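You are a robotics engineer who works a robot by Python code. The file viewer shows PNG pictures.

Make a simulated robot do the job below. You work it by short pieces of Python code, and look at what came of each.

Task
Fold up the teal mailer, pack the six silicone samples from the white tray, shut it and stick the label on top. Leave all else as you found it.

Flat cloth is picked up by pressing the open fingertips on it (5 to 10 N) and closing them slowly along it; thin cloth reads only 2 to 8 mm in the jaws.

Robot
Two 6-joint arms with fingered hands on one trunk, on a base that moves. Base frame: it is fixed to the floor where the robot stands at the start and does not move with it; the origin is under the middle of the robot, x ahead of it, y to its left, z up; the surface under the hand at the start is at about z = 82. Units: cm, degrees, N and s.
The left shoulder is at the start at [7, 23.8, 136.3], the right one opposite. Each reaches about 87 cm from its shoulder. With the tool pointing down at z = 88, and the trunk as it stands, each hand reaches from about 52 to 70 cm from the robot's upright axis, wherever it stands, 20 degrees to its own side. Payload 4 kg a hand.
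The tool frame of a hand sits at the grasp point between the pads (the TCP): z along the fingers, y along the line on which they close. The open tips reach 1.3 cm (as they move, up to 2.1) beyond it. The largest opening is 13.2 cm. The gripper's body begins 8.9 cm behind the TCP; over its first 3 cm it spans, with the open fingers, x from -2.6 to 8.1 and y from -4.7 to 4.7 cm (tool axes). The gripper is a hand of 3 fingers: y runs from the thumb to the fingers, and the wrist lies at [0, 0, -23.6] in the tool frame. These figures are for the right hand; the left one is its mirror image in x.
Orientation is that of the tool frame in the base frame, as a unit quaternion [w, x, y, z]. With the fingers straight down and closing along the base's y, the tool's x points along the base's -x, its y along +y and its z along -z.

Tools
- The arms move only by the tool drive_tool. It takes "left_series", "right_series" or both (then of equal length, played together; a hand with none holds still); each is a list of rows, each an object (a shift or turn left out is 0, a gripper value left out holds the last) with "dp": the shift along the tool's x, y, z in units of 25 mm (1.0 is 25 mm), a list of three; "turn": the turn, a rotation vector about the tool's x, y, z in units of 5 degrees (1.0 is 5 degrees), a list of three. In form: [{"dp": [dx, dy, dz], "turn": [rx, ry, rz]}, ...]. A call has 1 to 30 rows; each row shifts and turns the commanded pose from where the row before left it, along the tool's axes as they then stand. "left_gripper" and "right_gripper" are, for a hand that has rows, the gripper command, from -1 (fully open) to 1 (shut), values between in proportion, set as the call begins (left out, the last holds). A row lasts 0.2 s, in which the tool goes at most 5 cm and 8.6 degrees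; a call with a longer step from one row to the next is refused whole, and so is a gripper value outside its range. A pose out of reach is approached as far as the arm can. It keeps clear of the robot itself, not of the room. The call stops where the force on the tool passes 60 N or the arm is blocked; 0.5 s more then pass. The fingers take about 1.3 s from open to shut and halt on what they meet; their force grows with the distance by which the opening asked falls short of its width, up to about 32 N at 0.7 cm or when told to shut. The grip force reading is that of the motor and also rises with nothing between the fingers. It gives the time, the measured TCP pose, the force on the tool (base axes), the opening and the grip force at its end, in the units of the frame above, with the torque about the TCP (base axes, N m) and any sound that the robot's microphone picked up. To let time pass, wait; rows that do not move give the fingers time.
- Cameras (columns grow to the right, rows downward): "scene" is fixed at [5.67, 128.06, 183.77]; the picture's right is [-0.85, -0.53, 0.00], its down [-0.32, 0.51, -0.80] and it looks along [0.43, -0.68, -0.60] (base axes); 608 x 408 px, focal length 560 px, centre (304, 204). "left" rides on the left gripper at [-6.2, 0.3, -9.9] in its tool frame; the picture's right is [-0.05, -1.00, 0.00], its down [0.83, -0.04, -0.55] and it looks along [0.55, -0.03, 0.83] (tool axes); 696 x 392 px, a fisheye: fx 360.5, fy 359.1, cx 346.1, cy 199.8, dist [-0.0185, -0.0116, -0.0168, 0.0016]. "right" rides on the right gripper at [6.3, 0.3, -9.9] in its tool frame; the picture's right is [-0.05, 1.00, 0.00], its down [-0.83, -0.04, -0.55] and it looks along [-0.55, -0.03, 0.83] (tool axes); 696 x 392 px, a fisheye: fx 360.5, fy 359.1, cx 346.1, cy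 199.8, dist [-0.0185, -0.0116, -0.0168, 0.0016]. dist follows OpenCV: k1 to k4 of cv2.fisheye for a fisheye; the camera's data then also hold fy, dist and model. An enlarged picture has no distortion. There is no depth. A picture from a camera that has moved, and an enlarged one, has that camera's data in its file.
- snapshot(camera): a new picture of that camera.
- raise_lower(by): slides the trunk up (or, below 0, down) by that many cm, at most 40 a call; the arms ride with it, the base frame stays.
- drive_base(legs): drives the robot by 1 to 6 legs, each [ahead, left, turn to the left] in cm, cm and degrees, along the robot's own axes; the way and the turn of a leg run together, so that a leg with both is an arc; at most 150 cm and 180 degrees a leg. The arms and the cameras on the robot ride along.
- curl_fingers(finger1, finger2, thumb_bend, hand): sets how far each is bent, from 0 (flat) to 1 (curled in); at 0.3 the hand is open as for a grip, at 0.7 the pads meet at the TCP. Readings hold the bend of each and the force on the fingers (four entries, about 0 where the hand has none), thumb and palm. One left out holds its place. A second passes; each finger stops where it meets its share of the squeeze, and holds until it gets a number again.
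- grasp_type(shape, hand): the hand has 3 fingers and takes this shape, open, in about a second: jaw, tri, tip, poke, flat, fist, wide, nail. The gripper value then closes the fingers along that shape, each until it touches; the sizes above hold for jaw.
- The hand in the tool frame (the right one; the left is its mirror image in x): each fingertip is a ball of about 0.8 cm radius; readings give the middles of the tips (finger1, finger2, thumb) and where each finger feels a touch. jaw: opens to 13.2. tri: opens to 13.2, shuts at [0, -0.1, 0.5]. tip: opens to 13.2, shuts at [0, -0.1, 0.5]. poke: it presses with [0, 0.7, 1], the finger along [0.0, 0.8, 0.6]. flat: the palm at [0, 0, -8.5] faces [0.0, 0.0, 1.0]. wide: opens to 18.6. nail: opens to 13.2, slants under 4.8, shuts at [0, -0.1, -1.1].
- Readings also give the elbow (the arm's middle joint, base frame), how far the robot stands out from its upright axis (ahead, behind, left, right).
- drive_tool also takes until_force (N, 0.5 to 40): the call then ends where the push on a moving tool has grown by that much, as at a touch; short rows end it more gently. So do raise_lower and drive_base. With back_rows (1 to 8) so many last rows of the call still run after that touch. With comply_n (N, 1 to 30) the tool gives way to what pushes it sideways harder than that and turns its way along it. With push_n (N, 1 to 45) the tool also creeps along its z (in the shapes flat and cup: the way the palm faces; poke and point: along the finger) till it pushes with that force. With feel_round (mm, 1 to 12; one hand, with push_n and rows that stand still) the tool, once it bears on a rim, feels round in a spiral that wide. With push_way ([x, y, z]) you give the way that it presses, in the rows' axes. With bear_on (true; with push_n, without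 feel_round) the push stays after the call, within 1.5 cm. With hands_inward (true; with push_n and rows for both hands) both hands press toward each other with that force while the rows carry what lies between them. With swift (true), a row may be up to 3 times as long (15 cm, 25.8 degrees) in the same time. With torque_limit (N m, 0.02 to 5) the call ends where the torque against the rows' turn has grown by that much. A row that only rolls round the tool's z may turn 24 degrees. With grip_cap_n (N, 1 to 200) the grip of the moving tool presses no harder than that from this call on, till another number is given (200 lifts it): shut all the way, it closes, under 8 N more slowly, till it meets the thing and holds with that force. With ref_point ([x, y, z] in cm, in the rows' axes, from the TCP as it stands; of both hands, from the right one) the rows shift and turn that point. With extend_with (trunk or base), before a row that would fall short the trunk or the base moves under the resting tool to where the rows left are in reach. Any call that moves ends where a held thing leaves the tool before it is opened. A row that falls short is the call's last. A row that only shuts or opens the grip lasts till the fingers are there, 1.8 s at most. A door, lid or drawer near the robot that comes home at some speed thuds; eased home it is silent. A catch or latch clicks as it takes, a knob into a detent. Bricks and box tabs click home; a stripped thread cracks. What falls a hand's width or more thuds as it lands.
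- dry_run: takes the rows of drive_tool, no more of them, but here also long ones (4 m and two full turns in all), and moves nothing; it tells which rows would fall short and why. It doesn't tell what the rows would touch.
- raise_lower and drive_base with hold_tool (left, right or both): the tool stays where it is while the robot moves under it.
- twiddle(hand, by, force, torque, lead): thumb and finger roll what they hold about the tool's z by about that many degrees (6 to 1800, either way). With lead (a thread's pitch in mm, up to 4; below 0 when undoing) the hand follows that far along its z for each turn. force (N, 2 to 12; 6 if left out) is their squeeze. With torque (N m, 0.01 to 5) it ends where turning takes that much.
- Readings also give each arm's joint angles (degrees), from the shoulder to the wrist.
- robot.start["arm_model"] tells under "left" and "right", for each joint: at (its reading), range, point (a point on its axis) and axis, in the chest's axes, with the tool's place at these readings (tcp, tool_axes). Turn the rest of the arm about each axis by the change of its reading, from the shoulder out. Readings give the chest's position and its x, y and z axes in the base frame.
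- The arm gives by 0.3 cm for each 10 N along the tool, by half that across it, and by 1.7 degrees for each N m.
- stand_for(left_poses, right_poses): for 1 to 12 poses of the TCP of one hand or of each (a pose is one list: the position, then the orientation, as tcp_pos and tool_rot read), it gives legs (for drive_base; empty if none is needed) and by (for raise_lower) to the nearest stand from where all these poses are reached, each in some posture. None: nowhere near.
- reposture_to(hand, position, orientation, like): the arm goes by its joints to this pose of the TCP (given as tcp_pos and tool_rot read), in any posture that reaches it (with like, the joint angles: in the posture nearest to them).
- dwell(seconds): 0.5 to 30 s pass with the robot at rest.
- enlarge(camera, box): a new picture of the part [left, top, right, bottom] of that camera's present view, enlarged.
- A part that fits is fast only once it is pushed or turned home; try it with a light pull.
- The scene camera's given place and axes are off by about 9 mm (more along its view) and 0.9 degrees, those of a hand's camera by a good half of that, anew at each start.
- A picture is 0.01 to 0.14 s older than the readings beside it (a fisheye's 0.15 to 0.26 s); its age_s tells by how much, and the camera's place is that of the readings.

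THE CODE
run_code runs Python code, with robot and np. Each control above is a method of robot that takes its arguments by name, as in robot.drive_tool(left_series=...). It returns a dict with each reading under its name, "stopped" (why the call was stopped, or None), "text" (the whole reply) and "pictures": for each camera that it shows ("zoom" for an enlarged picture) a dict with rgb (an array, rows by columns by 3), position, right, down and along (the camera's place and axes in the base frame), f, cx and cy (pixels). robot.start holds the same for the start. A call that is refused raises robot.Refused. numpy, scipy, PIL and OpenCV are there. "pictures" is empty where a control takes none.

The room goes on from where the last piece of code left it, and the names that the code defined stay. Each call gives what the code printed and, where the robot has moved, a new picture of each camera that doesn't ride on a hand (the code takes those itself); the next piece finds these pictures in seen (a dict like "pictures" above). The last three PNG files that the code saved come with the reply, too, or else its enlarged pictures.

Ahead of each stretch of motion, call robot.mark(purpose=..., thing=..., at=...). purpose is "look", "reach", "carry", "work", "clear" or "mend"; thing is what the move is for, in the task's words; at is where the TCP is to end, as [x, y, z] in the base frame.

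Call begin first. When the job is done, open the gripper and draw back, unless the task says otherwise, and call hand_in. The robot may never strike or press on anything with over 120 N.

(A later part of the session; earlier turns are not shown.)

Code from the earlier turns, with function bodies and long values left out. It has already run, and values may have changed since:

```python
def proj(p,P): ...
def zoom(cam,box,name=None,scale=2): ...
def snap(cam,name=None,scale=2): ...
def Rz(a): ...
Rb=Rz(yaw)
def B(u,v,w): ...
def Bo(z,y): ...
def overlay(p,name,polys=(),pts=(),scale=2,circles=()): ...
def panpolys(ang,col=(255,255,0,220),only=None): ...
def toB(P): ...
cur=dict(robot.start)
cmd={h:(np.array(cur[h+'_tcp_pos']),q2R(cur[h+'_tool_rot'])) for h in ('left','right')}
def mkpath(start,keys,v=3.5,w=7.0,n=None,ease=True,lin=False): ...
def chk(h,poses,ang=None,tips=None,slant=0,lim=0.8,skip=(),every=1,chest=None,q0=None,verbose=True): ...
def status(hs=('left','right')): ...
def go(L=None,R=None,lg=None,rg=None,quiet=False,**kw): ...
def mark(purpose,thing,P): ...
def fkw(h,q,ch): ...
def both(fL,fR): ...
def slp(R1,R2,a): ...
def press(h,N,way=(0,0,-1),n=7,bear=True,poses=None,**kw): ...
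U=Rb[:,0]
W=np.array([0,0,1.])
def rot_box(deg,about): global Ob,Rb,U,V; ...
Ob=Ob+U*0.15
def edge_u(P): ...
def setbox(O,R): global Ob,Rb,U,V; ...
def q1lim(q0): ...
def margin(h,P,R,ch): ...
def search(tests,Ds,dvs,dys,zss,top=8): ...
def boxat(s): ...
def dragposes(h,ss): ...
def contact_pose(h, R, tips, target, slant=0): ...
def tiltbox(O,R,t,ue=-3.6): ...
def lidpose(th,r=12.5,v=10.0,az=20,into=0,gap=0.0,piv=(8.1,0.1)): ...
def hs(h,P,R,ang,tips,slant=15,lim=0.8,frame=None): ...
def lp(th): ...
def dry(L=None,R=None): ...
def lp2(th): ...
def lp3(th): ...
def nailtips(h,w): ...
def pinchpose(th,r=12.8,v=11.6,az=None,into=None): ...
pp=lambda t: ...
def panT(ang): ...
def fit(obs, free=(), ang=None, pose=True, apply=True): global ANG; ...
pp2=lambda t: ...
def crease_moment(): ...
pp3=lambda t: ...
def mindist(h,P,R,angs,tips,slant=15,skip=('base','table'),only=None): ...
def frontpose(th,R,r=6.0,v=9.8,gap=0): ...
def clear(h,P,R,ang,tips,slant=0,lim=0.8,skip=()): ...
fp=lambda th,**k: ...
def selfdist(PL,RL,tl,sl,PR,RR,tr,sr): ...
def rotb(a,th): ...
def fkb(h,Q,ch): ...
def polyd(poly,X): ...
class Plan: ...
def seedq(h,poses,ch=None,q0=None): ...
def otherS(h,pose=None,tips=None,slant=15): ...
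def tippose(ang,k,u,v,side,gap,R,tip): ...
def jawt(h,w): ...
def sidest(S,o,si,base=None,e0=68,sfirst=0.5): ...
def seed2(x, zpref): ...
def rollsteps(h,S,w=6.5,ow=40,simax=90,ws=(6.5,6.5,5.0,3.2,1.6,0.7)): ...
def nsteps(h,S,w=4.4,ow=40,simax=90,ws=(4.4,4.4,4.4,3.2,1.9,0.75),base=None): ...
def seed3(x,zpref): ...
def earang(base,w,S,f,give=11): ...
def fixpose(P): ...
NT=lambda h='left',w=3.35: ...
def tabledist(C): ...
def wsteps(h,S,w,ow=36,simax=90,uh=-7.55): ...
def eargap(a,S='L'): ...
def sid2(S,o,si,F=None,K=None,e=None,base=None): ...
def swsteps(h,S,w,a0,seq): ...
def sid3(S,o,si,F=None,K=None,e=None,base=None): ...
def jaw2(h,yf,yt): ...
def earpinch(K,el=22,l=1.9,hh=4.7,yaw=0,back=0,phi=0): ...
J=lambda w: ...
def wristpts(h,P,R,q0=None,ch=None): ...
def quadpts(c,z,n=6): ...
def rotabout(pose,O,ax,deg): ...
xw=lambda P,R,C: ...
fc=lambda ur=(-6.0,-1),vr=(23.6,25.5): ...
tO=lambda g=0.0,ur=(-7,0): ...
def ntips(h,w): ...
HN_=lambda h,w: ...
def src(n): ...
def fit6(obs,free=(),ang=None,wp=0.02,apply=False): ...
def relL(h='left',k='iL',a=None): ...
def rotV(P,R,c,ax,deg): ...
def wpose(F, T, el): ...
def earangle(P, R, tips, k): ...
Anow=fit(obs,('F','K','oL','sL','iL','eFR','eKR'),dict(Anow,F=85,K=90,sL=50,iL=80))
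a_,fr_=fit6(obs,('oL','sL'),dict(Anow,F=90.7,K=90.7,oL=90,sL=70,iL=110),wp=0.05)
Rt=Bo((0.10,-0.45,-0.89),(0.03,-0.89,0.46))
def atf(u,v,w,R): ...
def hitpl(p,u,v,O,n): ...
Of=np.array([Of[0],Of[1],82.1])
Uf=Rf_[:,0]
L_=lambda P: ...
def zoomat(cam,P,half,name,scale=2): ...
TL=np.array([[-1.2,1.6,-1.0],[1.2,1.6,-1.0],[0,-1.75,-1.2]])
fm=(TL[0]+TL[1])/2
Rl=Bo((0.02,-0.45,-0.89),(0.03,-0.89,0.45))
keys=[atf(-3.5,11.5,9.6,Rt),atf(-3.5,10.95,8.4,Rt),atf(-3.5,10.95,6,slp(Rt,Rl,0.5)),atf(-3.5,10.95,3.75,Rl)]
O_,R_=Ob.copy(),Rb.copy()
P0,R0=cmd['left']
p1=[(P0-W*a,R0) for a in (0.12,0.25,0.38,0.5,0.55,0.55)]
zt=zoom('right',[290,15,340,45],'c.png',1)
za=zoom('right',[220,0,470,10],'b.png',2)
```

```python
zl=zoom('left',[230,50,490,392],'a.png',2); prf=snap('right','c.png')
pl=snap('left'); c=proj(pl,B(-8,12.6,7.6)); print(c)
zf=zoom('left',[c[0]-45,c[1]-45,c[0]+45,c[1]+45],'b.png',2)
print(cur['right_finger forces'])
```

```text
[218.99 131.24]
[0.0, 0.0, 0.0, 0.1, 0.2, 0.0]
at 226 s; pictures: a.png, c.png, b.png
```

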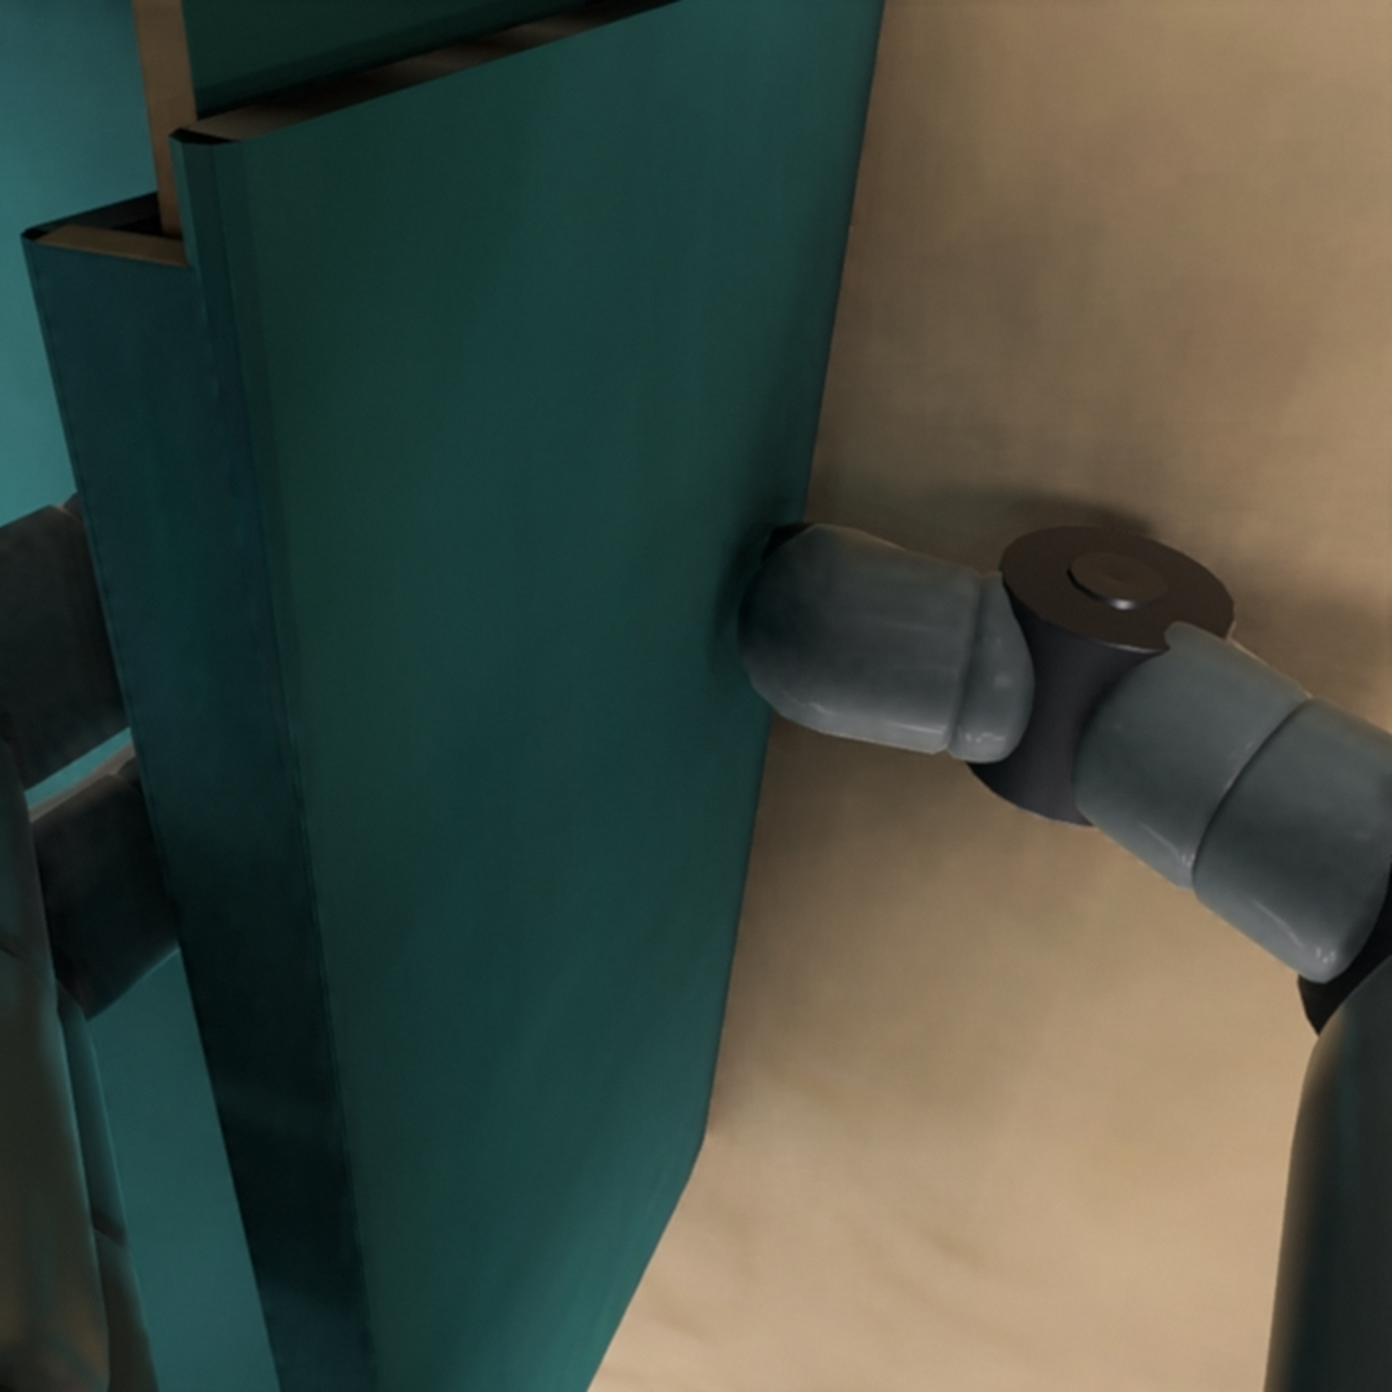

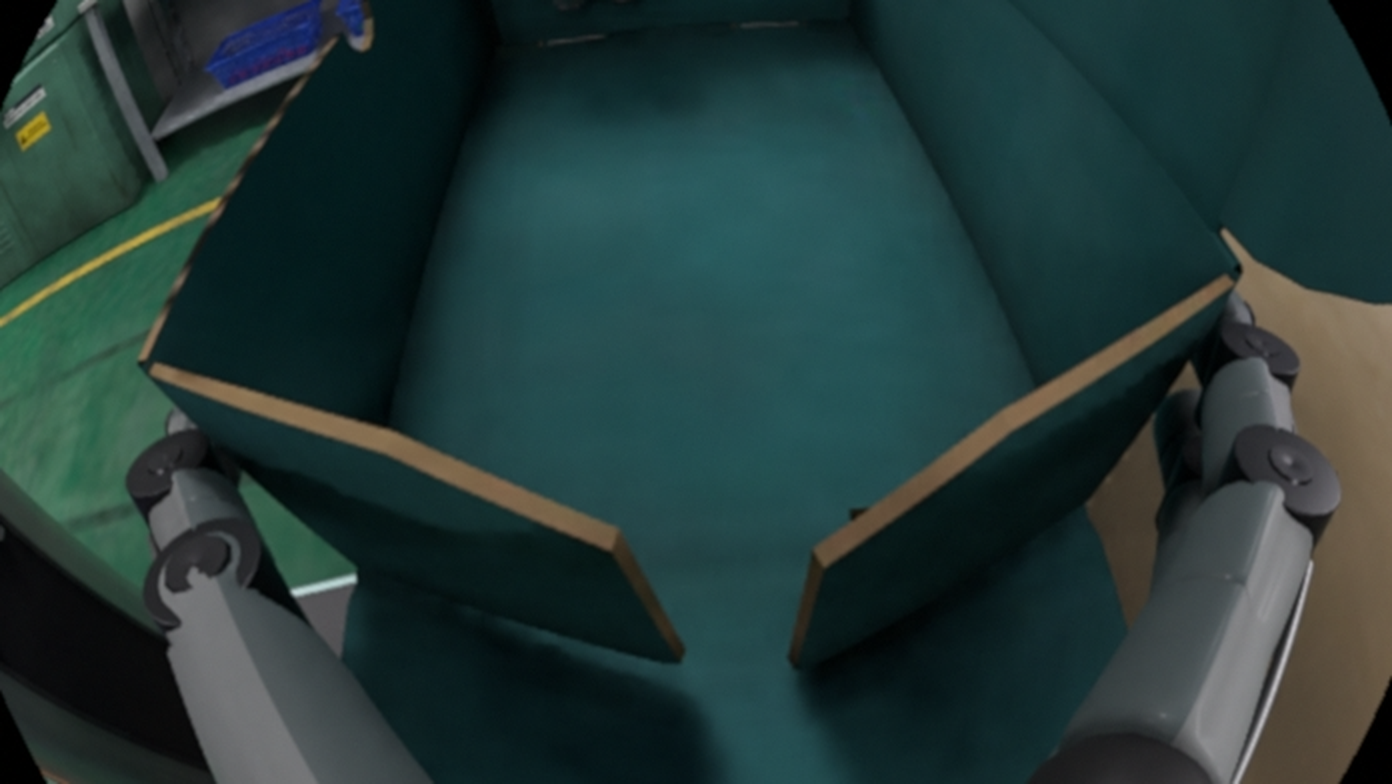

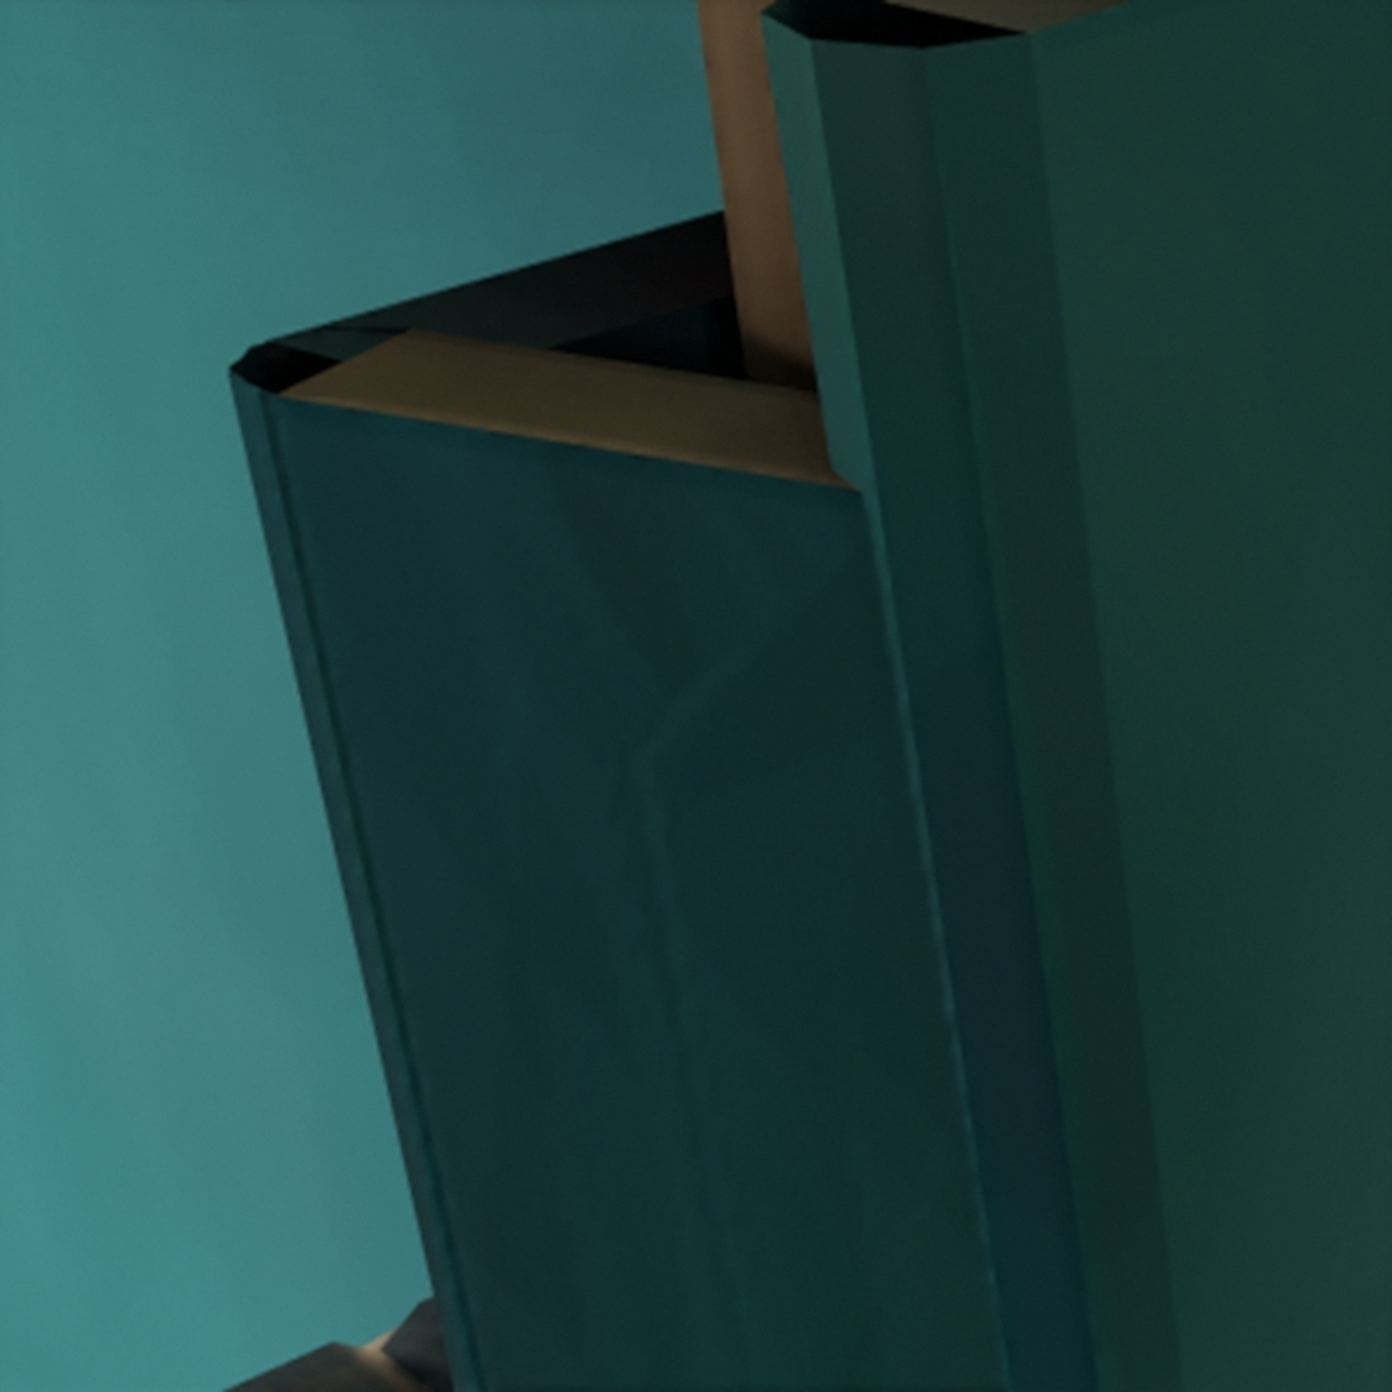

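```python
for du in (-0.1,0,0.1,0.2):
    q=[L_(hitpl(zf,u/2,v/2,Of+Uf*(-7.85+du),Uf)) for u,v in ((280,397),(860,492),(410,330),(330,328),(722,212))]
    d=q[0]-q[1]; e=q[4]-q[3]
    print(du,q,'slope',np.degrees(np.arctan2(d[2],-d[1])).round(1),'w',np.linalg.norm(d).round(2))
obs=[(prf,143,362,2,'F',-15.5,-12.25,0),(prf,1238,268,2,'K',15.65,-12.25,0),(prf,358,570,2,'base',-8.1,-12.45,0.1),(prf,1088,508,2,'base',8.1,-12.45,0.1),(prf,617,538,2,'eFR',-13.8,-19.95,0),(prf,681,655,2,'eFR',-8.7,-19.95,0),(prf,822,557,2,'eKR',13.8,-19.95,0),(prf,795,660,2,'eKR',8.7,-19.95,0),(prf,328,44,2,'F',-15.5,-1.1,0),
(za,400,812,2,'base',-4.25,11.85,0.1),(za,906,771,2,'base',4.25,11.85,0.1),(za,1122,735,2,'base',8.0,12.1,0.1),(za,1200,160,2,'K',15.65,11.9,0),(zl,205,132,2,'oL',-8.2,19.95,0),(zl,706,1135,2,'oL',8.2,12.5,-0.1)]
a_,fr_=fit6(obs,('F','K','oL','eFR','eKR'),dict(Anow,F=85,K=90.7,oL=90,sL=80,iL=100),wp=0.05)
```

```text
-0.1 [array([-7.95, 12.04,  7.76]), array([-7.95, 12.6 ,  7.64]), array([-7.95, 11.99,  7.57]), array([-7.95, 11.93,  7.61]), array([-7.95, 11.97,  7.15])] slope 12.1 w 0.57
0 [array([-7.85, 11.81,  7.58]), array([-7.85, 12.41,  7.45]), array([-7.85, 11.76,  7.38]), array([-7.85, 11.7 ,  7.42]), array([-7.85, 11.73,  6.92])] slope 12.2 w 0.61
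0.1 [array([-7.75, 11.58,  7.4 ]), array([-7.75, 12.22,  7.26]), array([-7.75, 11.53,  7.18]), array([-7.75, 11.46,  7.22]), array([-7.75, 11.5 ,  6.7 ])] slope 12.3 w 0.66
0.2 [array([-7.65, 11.35,  7.22]), array([-7.65, 12.02,  7.07]), array([-7.65, 11.29,  6.99]), array([-7.65, 11.22,  7.03]), array([-7.65, 11.26,  6.48])] slope 12.6 w 0.69
dpose [-0.36  0.42 -0.01  0.1   0.14  1.5 ] {'F': 83.0, 'K': 91.4, 'oL': 87.7, 'eFR': 70.3, 'eKR': 70.0} res [0.12 0.06 0.17 0.1  0.11 0.13 0.06 0.07 0.23 0.06 0.11 0.22 0.05 0.06 0.25]
at 226 s; pictures: none, as the robot has not moved
```

```python
PR,RR=cmd['right']
mark('work','teal mailer',PR)
r=go(R=[(PR+0.1*U,RR)]*6,rg=1-2*16.3/18.6,grip_cap_n=14)
status(['left']); print(cur['right_fingertips'],cur['right_grasp_force'])
zt=zoom('right',[290,15,340,45],'c.png',1); za=zoom('right',[220,0,470,10],'b.png',2)
zf=zoom('left',[c[0]-45,c[1]-45,c[0]+45,c[1]+45],'a.png',1)
```

```text
t 227.2 stopped: None
right B [  0.05 -10.69   4.16] err [ 0.01 -0.12  0.13] 0.0 F [ 0.83 -3.89  2.2 ] w 16.76 ff [5.7, 5.7, 0.0, 0.0, 10.4, 0.0] q [-12.3  14.6  87.   88.6 -71.2 -10. ]
   | left_mean force: [-0.24, 1.39, 5.98] | left_touch: [[-1.11, 0.71, -1.37], [1.19, 0.69, -1.37], [-0.41, -0.79, -0.49]] | right_mean force: [-0.38, -3.02, 1.45] | right_touch: [[1.24, 8.22, -1.4], [-1.09, 8.14, -0.59], [-0.04, -8.22, -1.61]] | right joints allow a turn about the tool's z of: [180.0, -160.0] | heard: click, click
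t 227.2 stopped: None
left B [-3.56 12.05  1.34] err [-0.03  0.12  0.25] 0.51 F [-0.24  0.55  5.3 ] w 1.09 ff [2.4, 2.5, 0.0, 0.1, 6.3, 0.0] q [   2.7   -3.5   93.    23.  -100.1  -99.2]
   | left_mean force: [-0.24, 1.39, 5.98] | left_touch: [[-1.11, 0.71, -1.37], [1.19, 0.69, -1.37], [-0.41, -0.79, -0.49]] | right_mean force: [-0.38, -3.02, 1.45] | right_touch: [[1.24, 8.22, -1.4], [-1.09, 8.14, -0.59], [-0.04, -8.22, -1.61]] | right joints allow a turn about the tool's z of: [180.0, -160.0] | heard: click, click
[[1.22, 8.97, -0.67], [-1.16, 8.78, -0.48], [-0.01, -9.14, -0.73]] 13.5
at 227 s; pictures: scene, c.png, b.png, a.png
```

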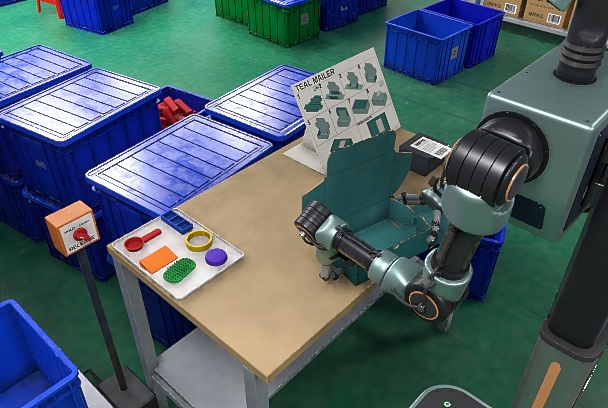

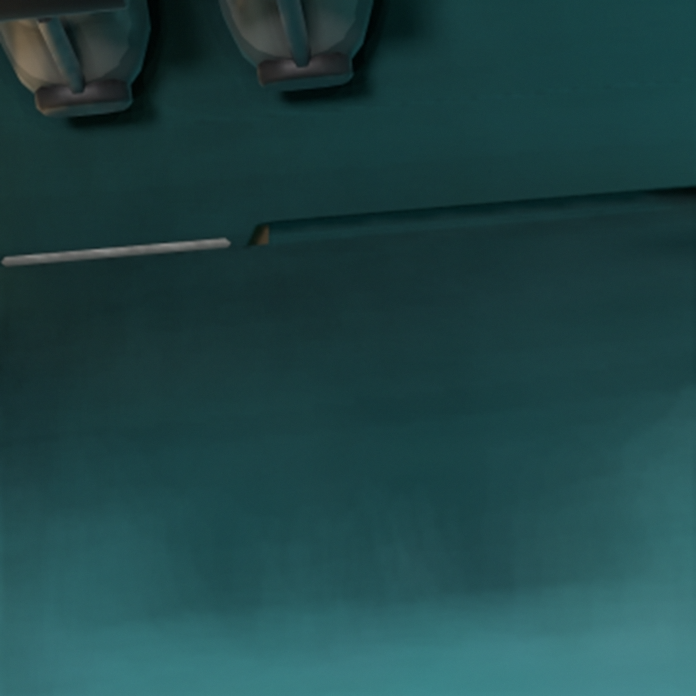

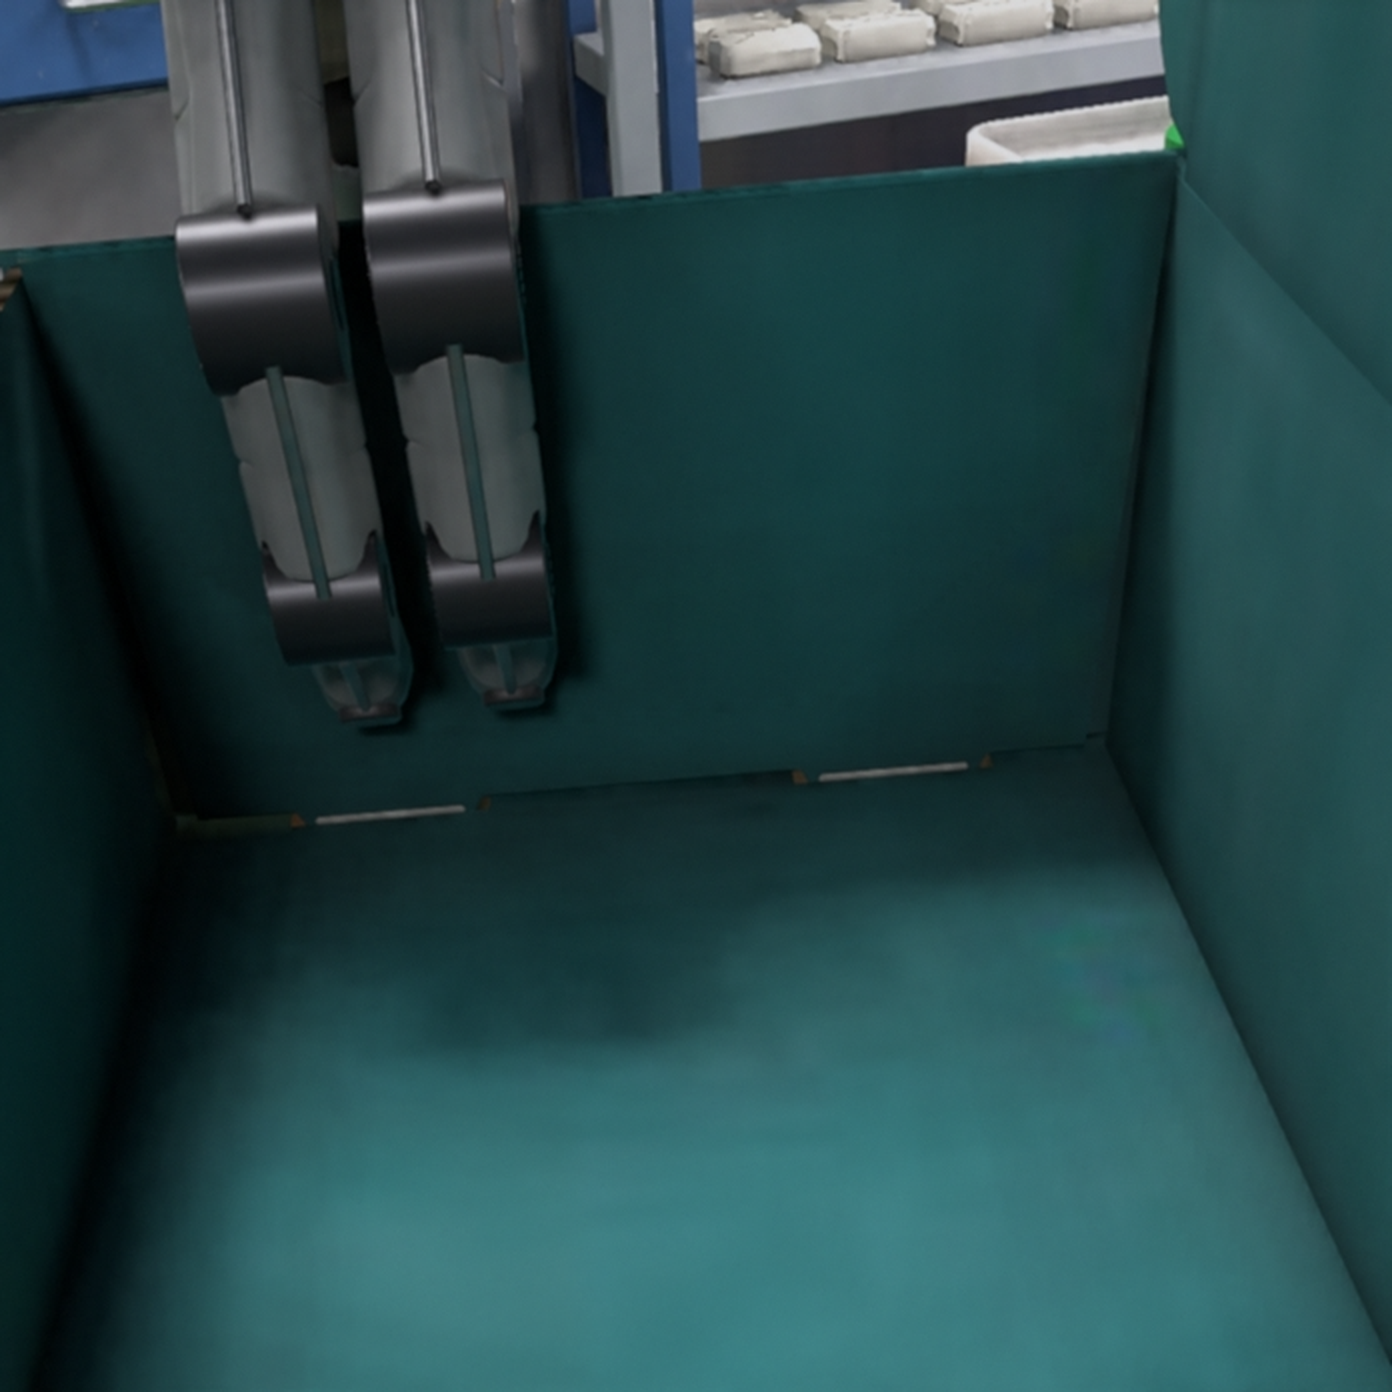

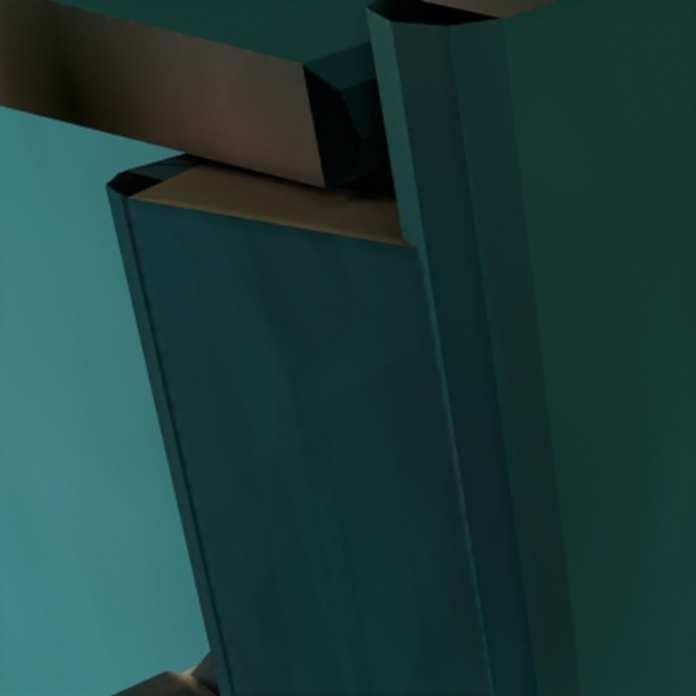

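```python
print(status.__doc__)
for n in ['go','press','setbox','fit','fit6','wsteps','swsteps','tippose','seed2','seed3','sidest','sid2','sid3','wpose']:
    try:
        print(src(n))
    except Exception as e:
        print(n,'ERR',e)
zoom('scene',[270,130,490,330],'z1',4)
```

```text
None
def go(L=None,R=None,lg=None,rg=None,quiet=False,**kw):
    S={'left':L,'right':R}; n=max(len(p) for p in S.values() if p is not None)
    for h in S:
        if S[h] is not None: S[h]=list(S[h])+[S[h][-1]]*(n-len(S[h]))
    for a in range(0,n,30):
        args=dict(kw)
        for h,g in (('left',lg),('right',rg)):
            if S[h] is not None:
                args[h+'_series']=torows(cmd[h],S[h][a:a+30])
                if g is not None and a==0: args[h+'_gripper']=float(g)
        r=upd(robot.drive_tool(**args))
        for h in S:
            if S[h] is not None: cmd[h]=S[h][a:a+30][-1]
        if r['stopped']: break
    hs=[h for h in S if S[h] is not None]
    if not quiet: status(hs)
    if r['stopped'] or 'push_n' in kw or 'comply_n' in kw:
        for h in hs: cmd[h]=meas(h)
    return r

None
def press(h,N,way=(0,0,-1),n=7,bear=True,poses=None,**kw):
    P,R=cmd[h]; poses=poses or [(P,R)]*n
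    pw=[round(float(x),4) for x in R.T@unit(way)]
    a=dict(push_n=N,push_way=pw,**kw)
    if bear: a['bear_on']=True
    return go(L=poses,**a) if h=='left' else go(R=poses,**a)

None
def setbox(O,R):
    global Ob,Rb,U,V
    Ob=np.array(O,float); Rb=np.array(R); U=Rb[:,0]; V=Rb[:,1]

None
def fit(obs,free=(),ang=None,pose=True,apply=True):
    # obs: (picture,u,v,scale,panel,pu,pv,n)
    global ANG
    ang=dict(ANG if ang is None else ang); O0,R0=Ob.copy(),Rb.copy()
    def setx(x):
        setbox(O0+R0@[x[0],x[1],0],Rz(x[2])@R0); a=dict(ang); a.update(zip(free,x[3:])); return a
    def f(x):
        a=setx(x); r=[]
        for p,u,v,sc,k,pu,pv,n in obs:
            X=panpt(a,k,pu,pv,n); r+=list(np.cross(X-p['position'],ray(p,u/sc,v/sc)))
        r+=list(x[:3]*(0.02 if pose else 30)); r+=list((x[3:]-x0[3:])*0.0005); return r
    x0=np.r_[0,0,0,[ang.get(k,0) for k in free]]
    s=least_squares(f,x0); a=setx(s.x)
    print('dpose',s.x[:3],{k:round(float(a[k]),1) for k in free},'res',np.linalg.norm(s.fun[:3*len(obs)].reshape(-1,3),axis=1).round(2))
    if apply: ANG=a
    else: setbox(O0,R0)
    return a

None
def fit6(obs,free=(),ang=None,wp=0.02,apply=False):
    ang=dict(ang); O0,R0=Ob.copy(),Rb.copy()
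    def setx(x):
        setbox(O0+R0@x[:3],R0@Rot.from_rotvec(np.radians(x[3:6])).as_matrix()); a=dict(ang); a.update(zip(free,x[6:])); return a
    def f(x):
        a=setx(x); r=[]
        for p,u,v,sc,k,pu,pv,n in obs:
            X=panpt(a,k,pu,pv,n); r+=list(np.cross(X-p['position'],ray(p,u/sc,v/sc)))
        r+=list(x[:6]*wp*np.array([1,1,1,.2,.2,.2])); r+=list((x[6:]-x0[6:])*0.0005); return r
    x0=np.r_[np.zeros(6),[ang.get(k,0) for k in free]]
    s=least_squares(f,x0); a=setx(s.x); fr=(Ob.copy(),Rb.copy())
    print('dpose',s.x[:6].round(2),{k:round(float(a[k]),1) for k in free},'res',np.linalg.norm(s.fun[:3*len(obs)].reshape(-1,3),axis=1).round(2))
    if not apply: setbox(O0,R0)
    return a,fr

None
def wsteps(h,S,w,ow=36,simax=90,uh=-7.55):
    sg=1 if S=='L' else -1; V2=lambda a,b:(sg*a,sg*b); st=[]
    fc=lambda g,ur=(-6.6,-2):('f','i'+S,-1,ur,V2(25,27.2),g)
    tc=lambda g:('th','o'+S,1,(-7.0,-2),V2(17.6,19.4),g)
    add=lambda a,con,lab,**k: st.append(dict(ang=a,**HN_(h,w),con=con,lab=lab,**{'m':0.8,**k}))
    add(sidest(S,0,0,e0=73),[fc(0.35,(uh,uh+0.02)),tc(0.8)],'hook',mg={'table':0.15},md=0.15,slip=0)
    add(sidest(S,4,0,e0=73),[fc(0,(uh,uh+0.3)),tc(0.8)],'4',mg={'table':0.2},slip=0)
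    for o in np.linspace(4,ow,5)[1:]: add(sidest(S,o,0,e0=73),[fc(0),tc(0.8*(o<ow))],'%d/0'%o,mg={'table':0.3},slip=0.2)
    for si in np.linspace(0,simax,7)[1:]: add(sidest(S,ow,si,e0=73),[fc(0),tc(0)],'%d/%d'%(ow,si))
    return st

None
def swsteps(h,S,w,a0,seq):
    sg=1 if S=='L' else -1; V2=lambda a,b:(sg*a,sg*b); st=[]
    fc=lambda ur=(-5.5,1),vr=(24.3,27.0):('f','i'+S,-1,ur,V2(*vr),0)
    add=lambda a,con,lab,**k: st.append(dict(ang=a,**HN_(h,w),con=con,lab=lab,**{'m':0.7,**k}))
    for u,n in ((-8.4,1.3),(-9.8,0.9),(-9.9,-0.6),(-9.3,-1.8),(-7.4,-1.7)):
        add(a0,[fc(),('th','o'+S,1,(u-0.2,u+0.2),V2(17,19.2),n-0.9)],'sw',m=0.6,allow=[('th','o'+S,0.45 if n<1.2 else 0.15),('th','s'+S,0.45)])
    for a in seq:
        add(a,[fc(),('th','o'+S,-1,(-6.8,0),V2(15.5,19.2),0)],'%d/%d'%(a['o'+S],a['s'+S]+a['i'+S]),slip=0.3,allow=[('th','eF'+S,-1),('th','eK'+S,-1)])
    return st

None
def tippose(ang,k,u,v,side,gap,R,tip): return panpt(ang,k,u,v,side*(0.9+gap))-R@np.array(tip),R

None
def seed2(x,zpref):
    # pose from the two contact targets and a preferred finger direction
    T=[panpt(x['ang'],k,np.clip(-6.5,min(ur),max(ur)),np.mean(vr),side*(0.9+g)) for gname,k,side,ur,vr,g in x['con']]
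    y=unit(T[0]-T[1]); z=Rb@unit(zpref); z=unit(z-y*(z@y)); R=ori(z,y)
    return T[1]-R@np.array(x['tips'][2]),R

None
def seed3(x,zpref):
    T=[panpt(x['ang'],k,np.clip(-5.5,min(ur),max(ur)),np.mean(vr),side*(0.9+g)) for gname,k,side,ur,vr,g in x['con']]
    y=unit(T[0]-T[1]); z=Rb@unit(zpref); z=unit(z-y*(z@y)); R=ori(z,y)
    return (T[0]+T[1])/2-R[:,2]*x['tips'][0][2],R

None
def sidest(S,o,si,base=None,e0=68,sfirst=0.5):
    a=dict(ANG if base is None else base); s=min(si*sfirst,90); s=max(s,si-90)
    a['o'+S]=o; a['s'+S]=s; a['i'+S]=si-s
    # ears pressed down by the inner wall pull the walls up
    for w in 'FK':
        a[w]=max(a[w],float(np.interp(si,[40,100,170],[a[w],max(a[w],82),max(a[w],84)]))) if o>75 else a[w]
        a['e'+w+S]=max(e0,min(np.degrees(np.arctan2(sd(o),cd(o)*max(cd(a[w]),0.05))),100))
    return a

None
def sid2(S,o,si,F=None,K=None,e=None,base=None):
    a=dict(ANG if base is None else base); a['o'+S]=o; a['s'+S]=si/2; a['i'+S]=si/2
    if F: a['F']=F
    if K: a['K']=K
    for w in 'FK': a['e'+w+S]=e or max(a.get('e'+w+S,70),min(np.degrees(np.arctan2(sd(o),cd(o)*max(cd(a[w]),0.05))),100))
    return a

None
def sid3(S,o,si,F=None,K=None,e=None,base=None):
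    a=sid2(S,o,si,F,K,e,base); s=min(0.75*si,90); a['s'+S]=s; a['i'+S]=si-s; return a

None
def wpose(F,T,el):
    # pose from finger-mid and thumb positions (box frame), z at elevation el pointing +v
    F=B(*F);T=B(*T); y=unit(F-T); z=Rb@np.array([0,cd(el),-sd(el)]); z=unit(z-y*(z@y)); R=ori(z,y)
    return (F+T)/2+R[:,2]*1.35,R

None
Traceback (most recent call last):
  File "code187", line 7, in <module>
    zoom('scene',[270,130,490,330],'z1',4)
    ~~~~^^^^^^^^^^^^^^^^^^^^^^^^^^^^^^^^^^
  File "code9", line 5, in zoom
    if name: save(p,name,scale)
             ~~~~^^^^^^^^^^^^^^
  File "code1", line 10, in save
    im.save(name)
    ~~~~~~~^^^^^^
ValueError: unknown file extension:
at 227 s; pictures: 491_zoom.png
```

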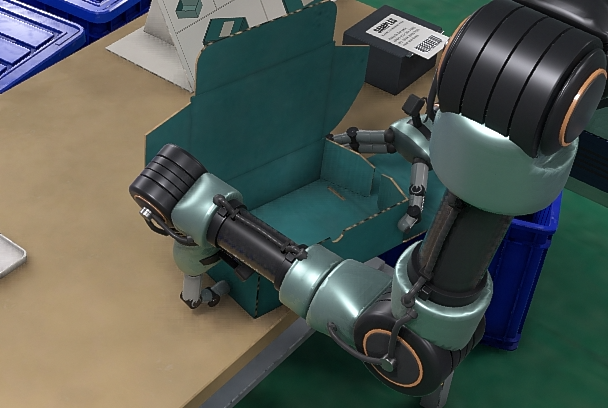

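```python
pL=snap('left','l.png'); pR=snap('right','r.png'); zs=zoom('scene',[330,140,480,280],'z1.png',2)
status()
print(cur['text'])
```

```text
t 227.2 stopped: None
left B [-3.56 12.05  1.34] err [-0.03  0.12  0.25] 0.51 F [-0.24  0.55  5.3 ] w 1.09 ff [2.4, 2.5, 0.0, 0.1, 6.3, 0.0] q [   2.7   -3.5   93.    23.  -100.1  -99.2]
right B [  0.05 -10.69   4.16] err [ 0.01 -0.12  0.13] 0.0 F [ 0.83 -3.89  2.2 ] w 16.76 ff [5.7, 5.7, 0.0, 0.0, 10.4, 0.0] q [-12.3  14.6  87.   88.6 -71.2 -10. ]
   | left_mean force: [-0.24, 1.39, 5.98] | left_touch: [[-1.11, 0.71, -1.37], [1.19, 0.69, -1.37], [-0.41, -0.79, -0.49]] | right_mean force: [-0.38, -3.02, 1.45] | right_touch: [[1.24, 8.22, -1.4], [-1.09, 8.14, -0.59], [-0.04, -8.22, -1.61]] | right joints allow a turn about the tool's z of: [180.0, -160.0] | heard: click, click
time: 227.2
left_tcp_pos: [53.09, 34.28, 83.34]
left_tool_rot: [0.227, 0.955, -0.185, -0.038]
left_wrist_force: [0.0, 0.6, 5.3]
left_mean force: [-0.24, 1.39, 5.98]
left_torque: [0.1, -0.05, -0.04]
left_gripper_width: 1.09
left_grasp_force: 3.5
left_shape: nail
left_bend: [0.72, 0.72, 0.56]
left_finger forces: [2.4, 2.5, 0.0, 0.1, 6.3, 0.0]
left_fingertips: [[-1.22, 1.31, -1.11], [1.17, 1.29, -1.09], [0.03, -1.43, -1.3]]
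left_touch: [[-1.11, 0.71, -1.37], [1.19, 0.69, -1.37], [-0.41, -0.79, -0.49]]
left_joint angles: [2.7, -3.5, 0.0, 93.0, 23.0, -100.1, -99.2]
left_elbow: [25.41, 49.57, 104.1]
right_tcp_pos: [47.29, 12.0, 86.16]
right_tool_rot: [-0.309, 0.689, 0.441, 0.485]
right_wrist_force: [-0.8, -3.9, 2.2]
right_mean force: [-0.38, -3.02, 1.45]
right_torque: [0.05, 0.1, 0.04]
right_gripper_width: 16.76
right_grasp_force: 13.5
right_shape: wide
right_bend: [0.15, 0.17, 0.01]
right_finger forces: [5.7, 5.7, 0.0, 0.0, 10.4, 0.0]
right_fingertips: [[1.22, 8.97, -0.67], [-1.16, 8.78, -0.48], [-0.01, -9.14, -0.73]]
right_touch: [[1.24, 8.22, -1.4], [-1.09, 8.14, -0.59], [-0.04, -8.22, -1.61]]
right_joint angles: [-12.3, 14.6, 0.0, 87.0, 88.6, -71.2, -10.0]
right_elbow: [8.87, -2.25, 105.14]
right joints allow a turn about the tool's z of: [180.0, -160.0]
trunk travel left (down, up): [-80.8, 13.2]
robot x, y, heading: [10.69, 29.99, -9.3]
stands out: [48.8, 25.3, 29.5, 38.7]
chest position: [10.65, 29.64, 136.19]
chest axes: [[0.9872, -0.1592, -0.0008], [0.1592, 0.9872, 0.0009], [0.0006, -0.001, 1.0]]
heard: click, click
at 227 s; pictures: l.png, r.png, z1.png
```

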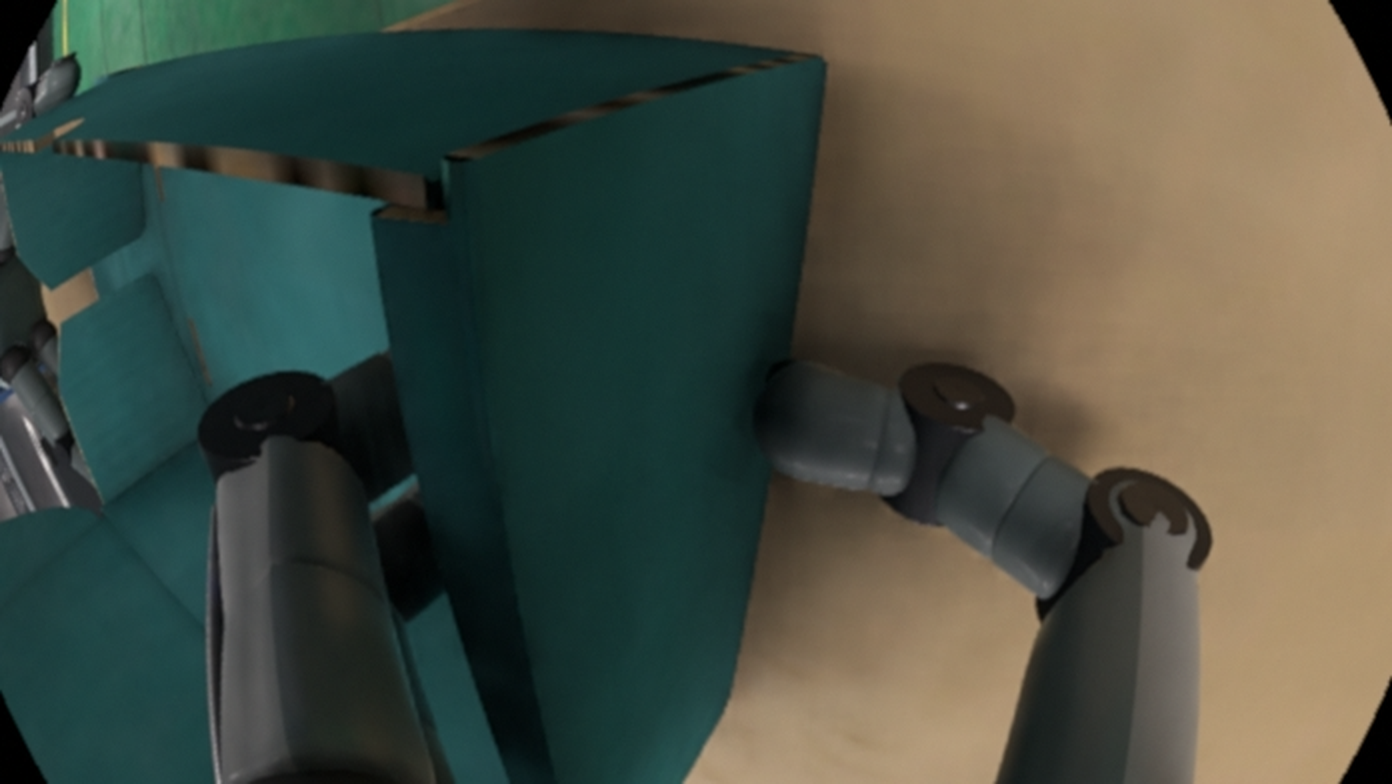

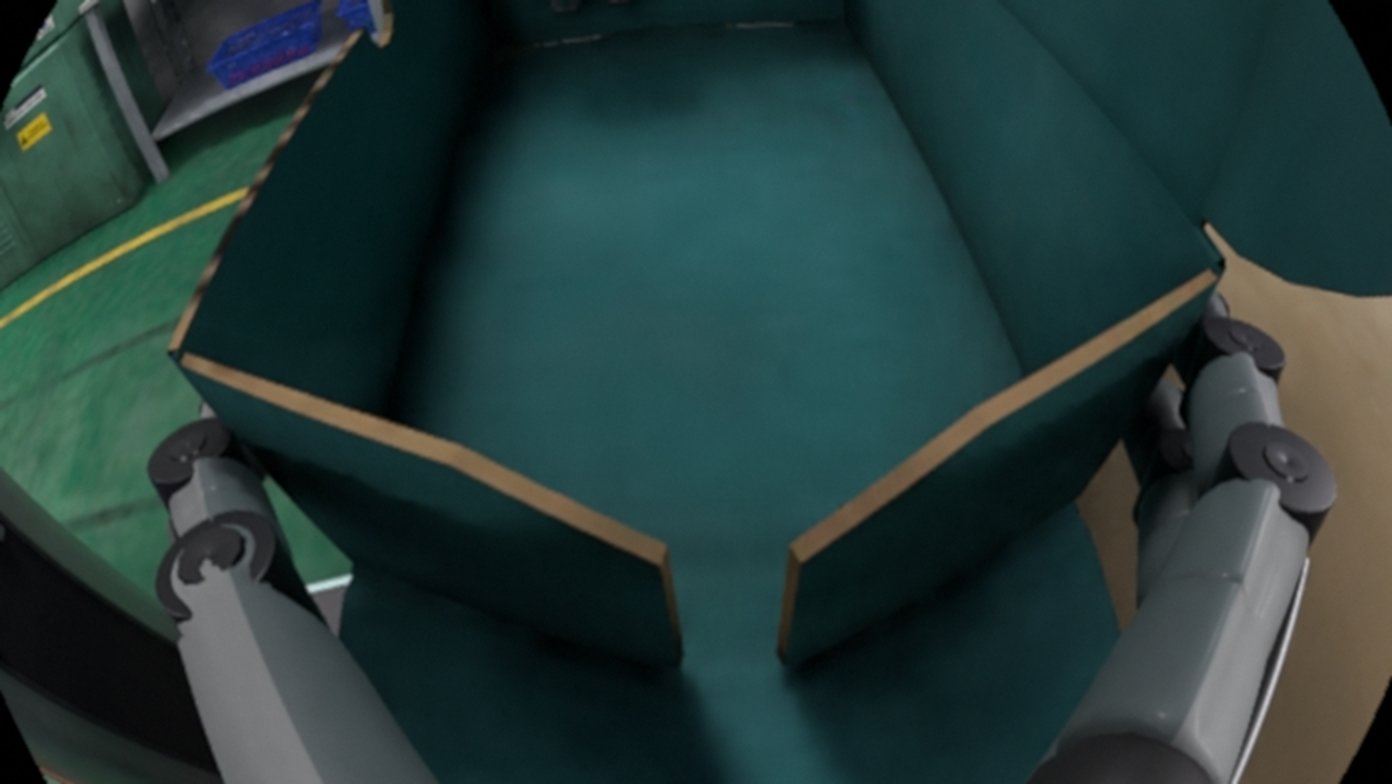

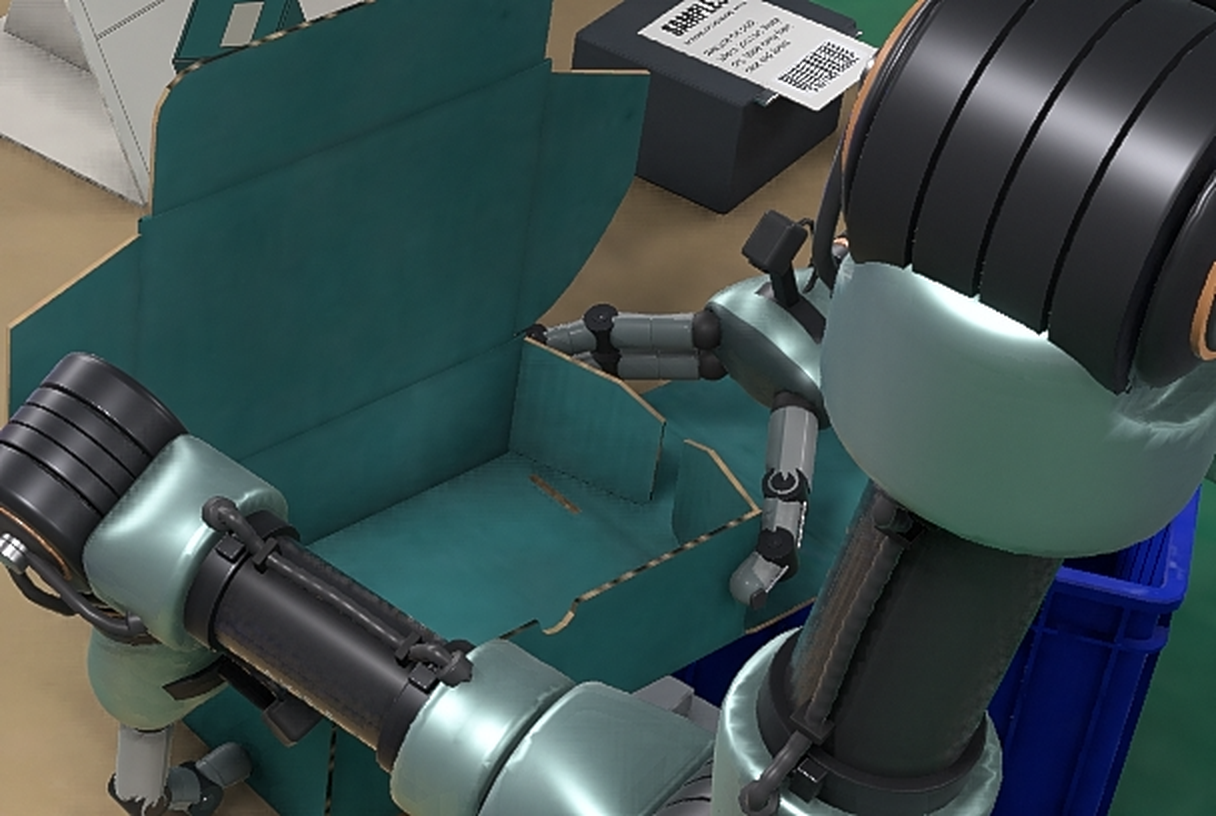

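```python
yaw=np.degrees(np.arctan2(fr_[1][1,0],fr_[1][0,0])); setbox([fr_[0][0],fr_[0][1],82.0],Rz(yaw)); print(Ob,yaw)
Anow=dict(F=90.5,K=90.5,lid=-0.8,eFL=90,eKL=90,oL=89.5,sL=82,iL=98,eKR=70,eFR=70); ANG=dict(Anow)
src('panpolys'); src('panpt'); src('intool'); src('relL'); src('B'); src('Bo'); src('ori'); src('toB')
overlay(pR,'r.png',panpolys(Anow)); overlay(zs,'z1.png',panpolys(Anow)); overlay(pL,'l.png',panpolys(Anow))
```

```text
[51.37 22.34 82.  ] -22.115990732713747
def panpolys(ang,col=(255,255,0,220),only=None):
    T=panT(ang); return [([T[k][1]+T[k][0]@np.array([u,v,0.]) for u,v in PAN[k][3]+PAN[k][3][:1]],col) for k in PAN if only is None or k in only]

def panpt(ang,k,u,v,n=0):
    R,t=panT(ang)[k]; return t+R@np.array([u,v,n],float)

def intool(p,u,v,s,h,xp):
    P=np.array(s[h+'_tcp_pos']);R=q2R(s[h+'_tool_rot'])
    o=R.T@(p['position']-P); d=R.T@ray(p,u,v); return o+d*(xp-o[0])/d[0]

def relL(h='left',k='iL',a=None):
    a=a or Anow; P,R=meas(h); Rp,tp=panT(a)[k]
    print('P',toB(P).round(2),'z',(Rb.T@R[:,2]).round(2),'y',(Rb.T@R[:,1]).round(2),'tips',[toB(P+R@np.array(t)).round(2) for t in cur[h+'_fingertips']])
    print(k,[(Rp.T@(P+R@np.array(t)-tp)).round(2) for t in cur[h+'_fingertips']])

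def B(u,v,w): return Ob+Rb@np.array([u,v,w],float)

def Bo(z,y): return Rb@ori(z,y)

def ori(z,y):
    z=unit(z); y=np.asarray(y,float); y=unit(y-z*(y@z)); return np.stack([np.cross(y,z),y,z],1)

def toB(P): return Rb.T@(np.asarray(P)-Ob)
at 227 s; pictures: r.png, z1.png, l.png
```

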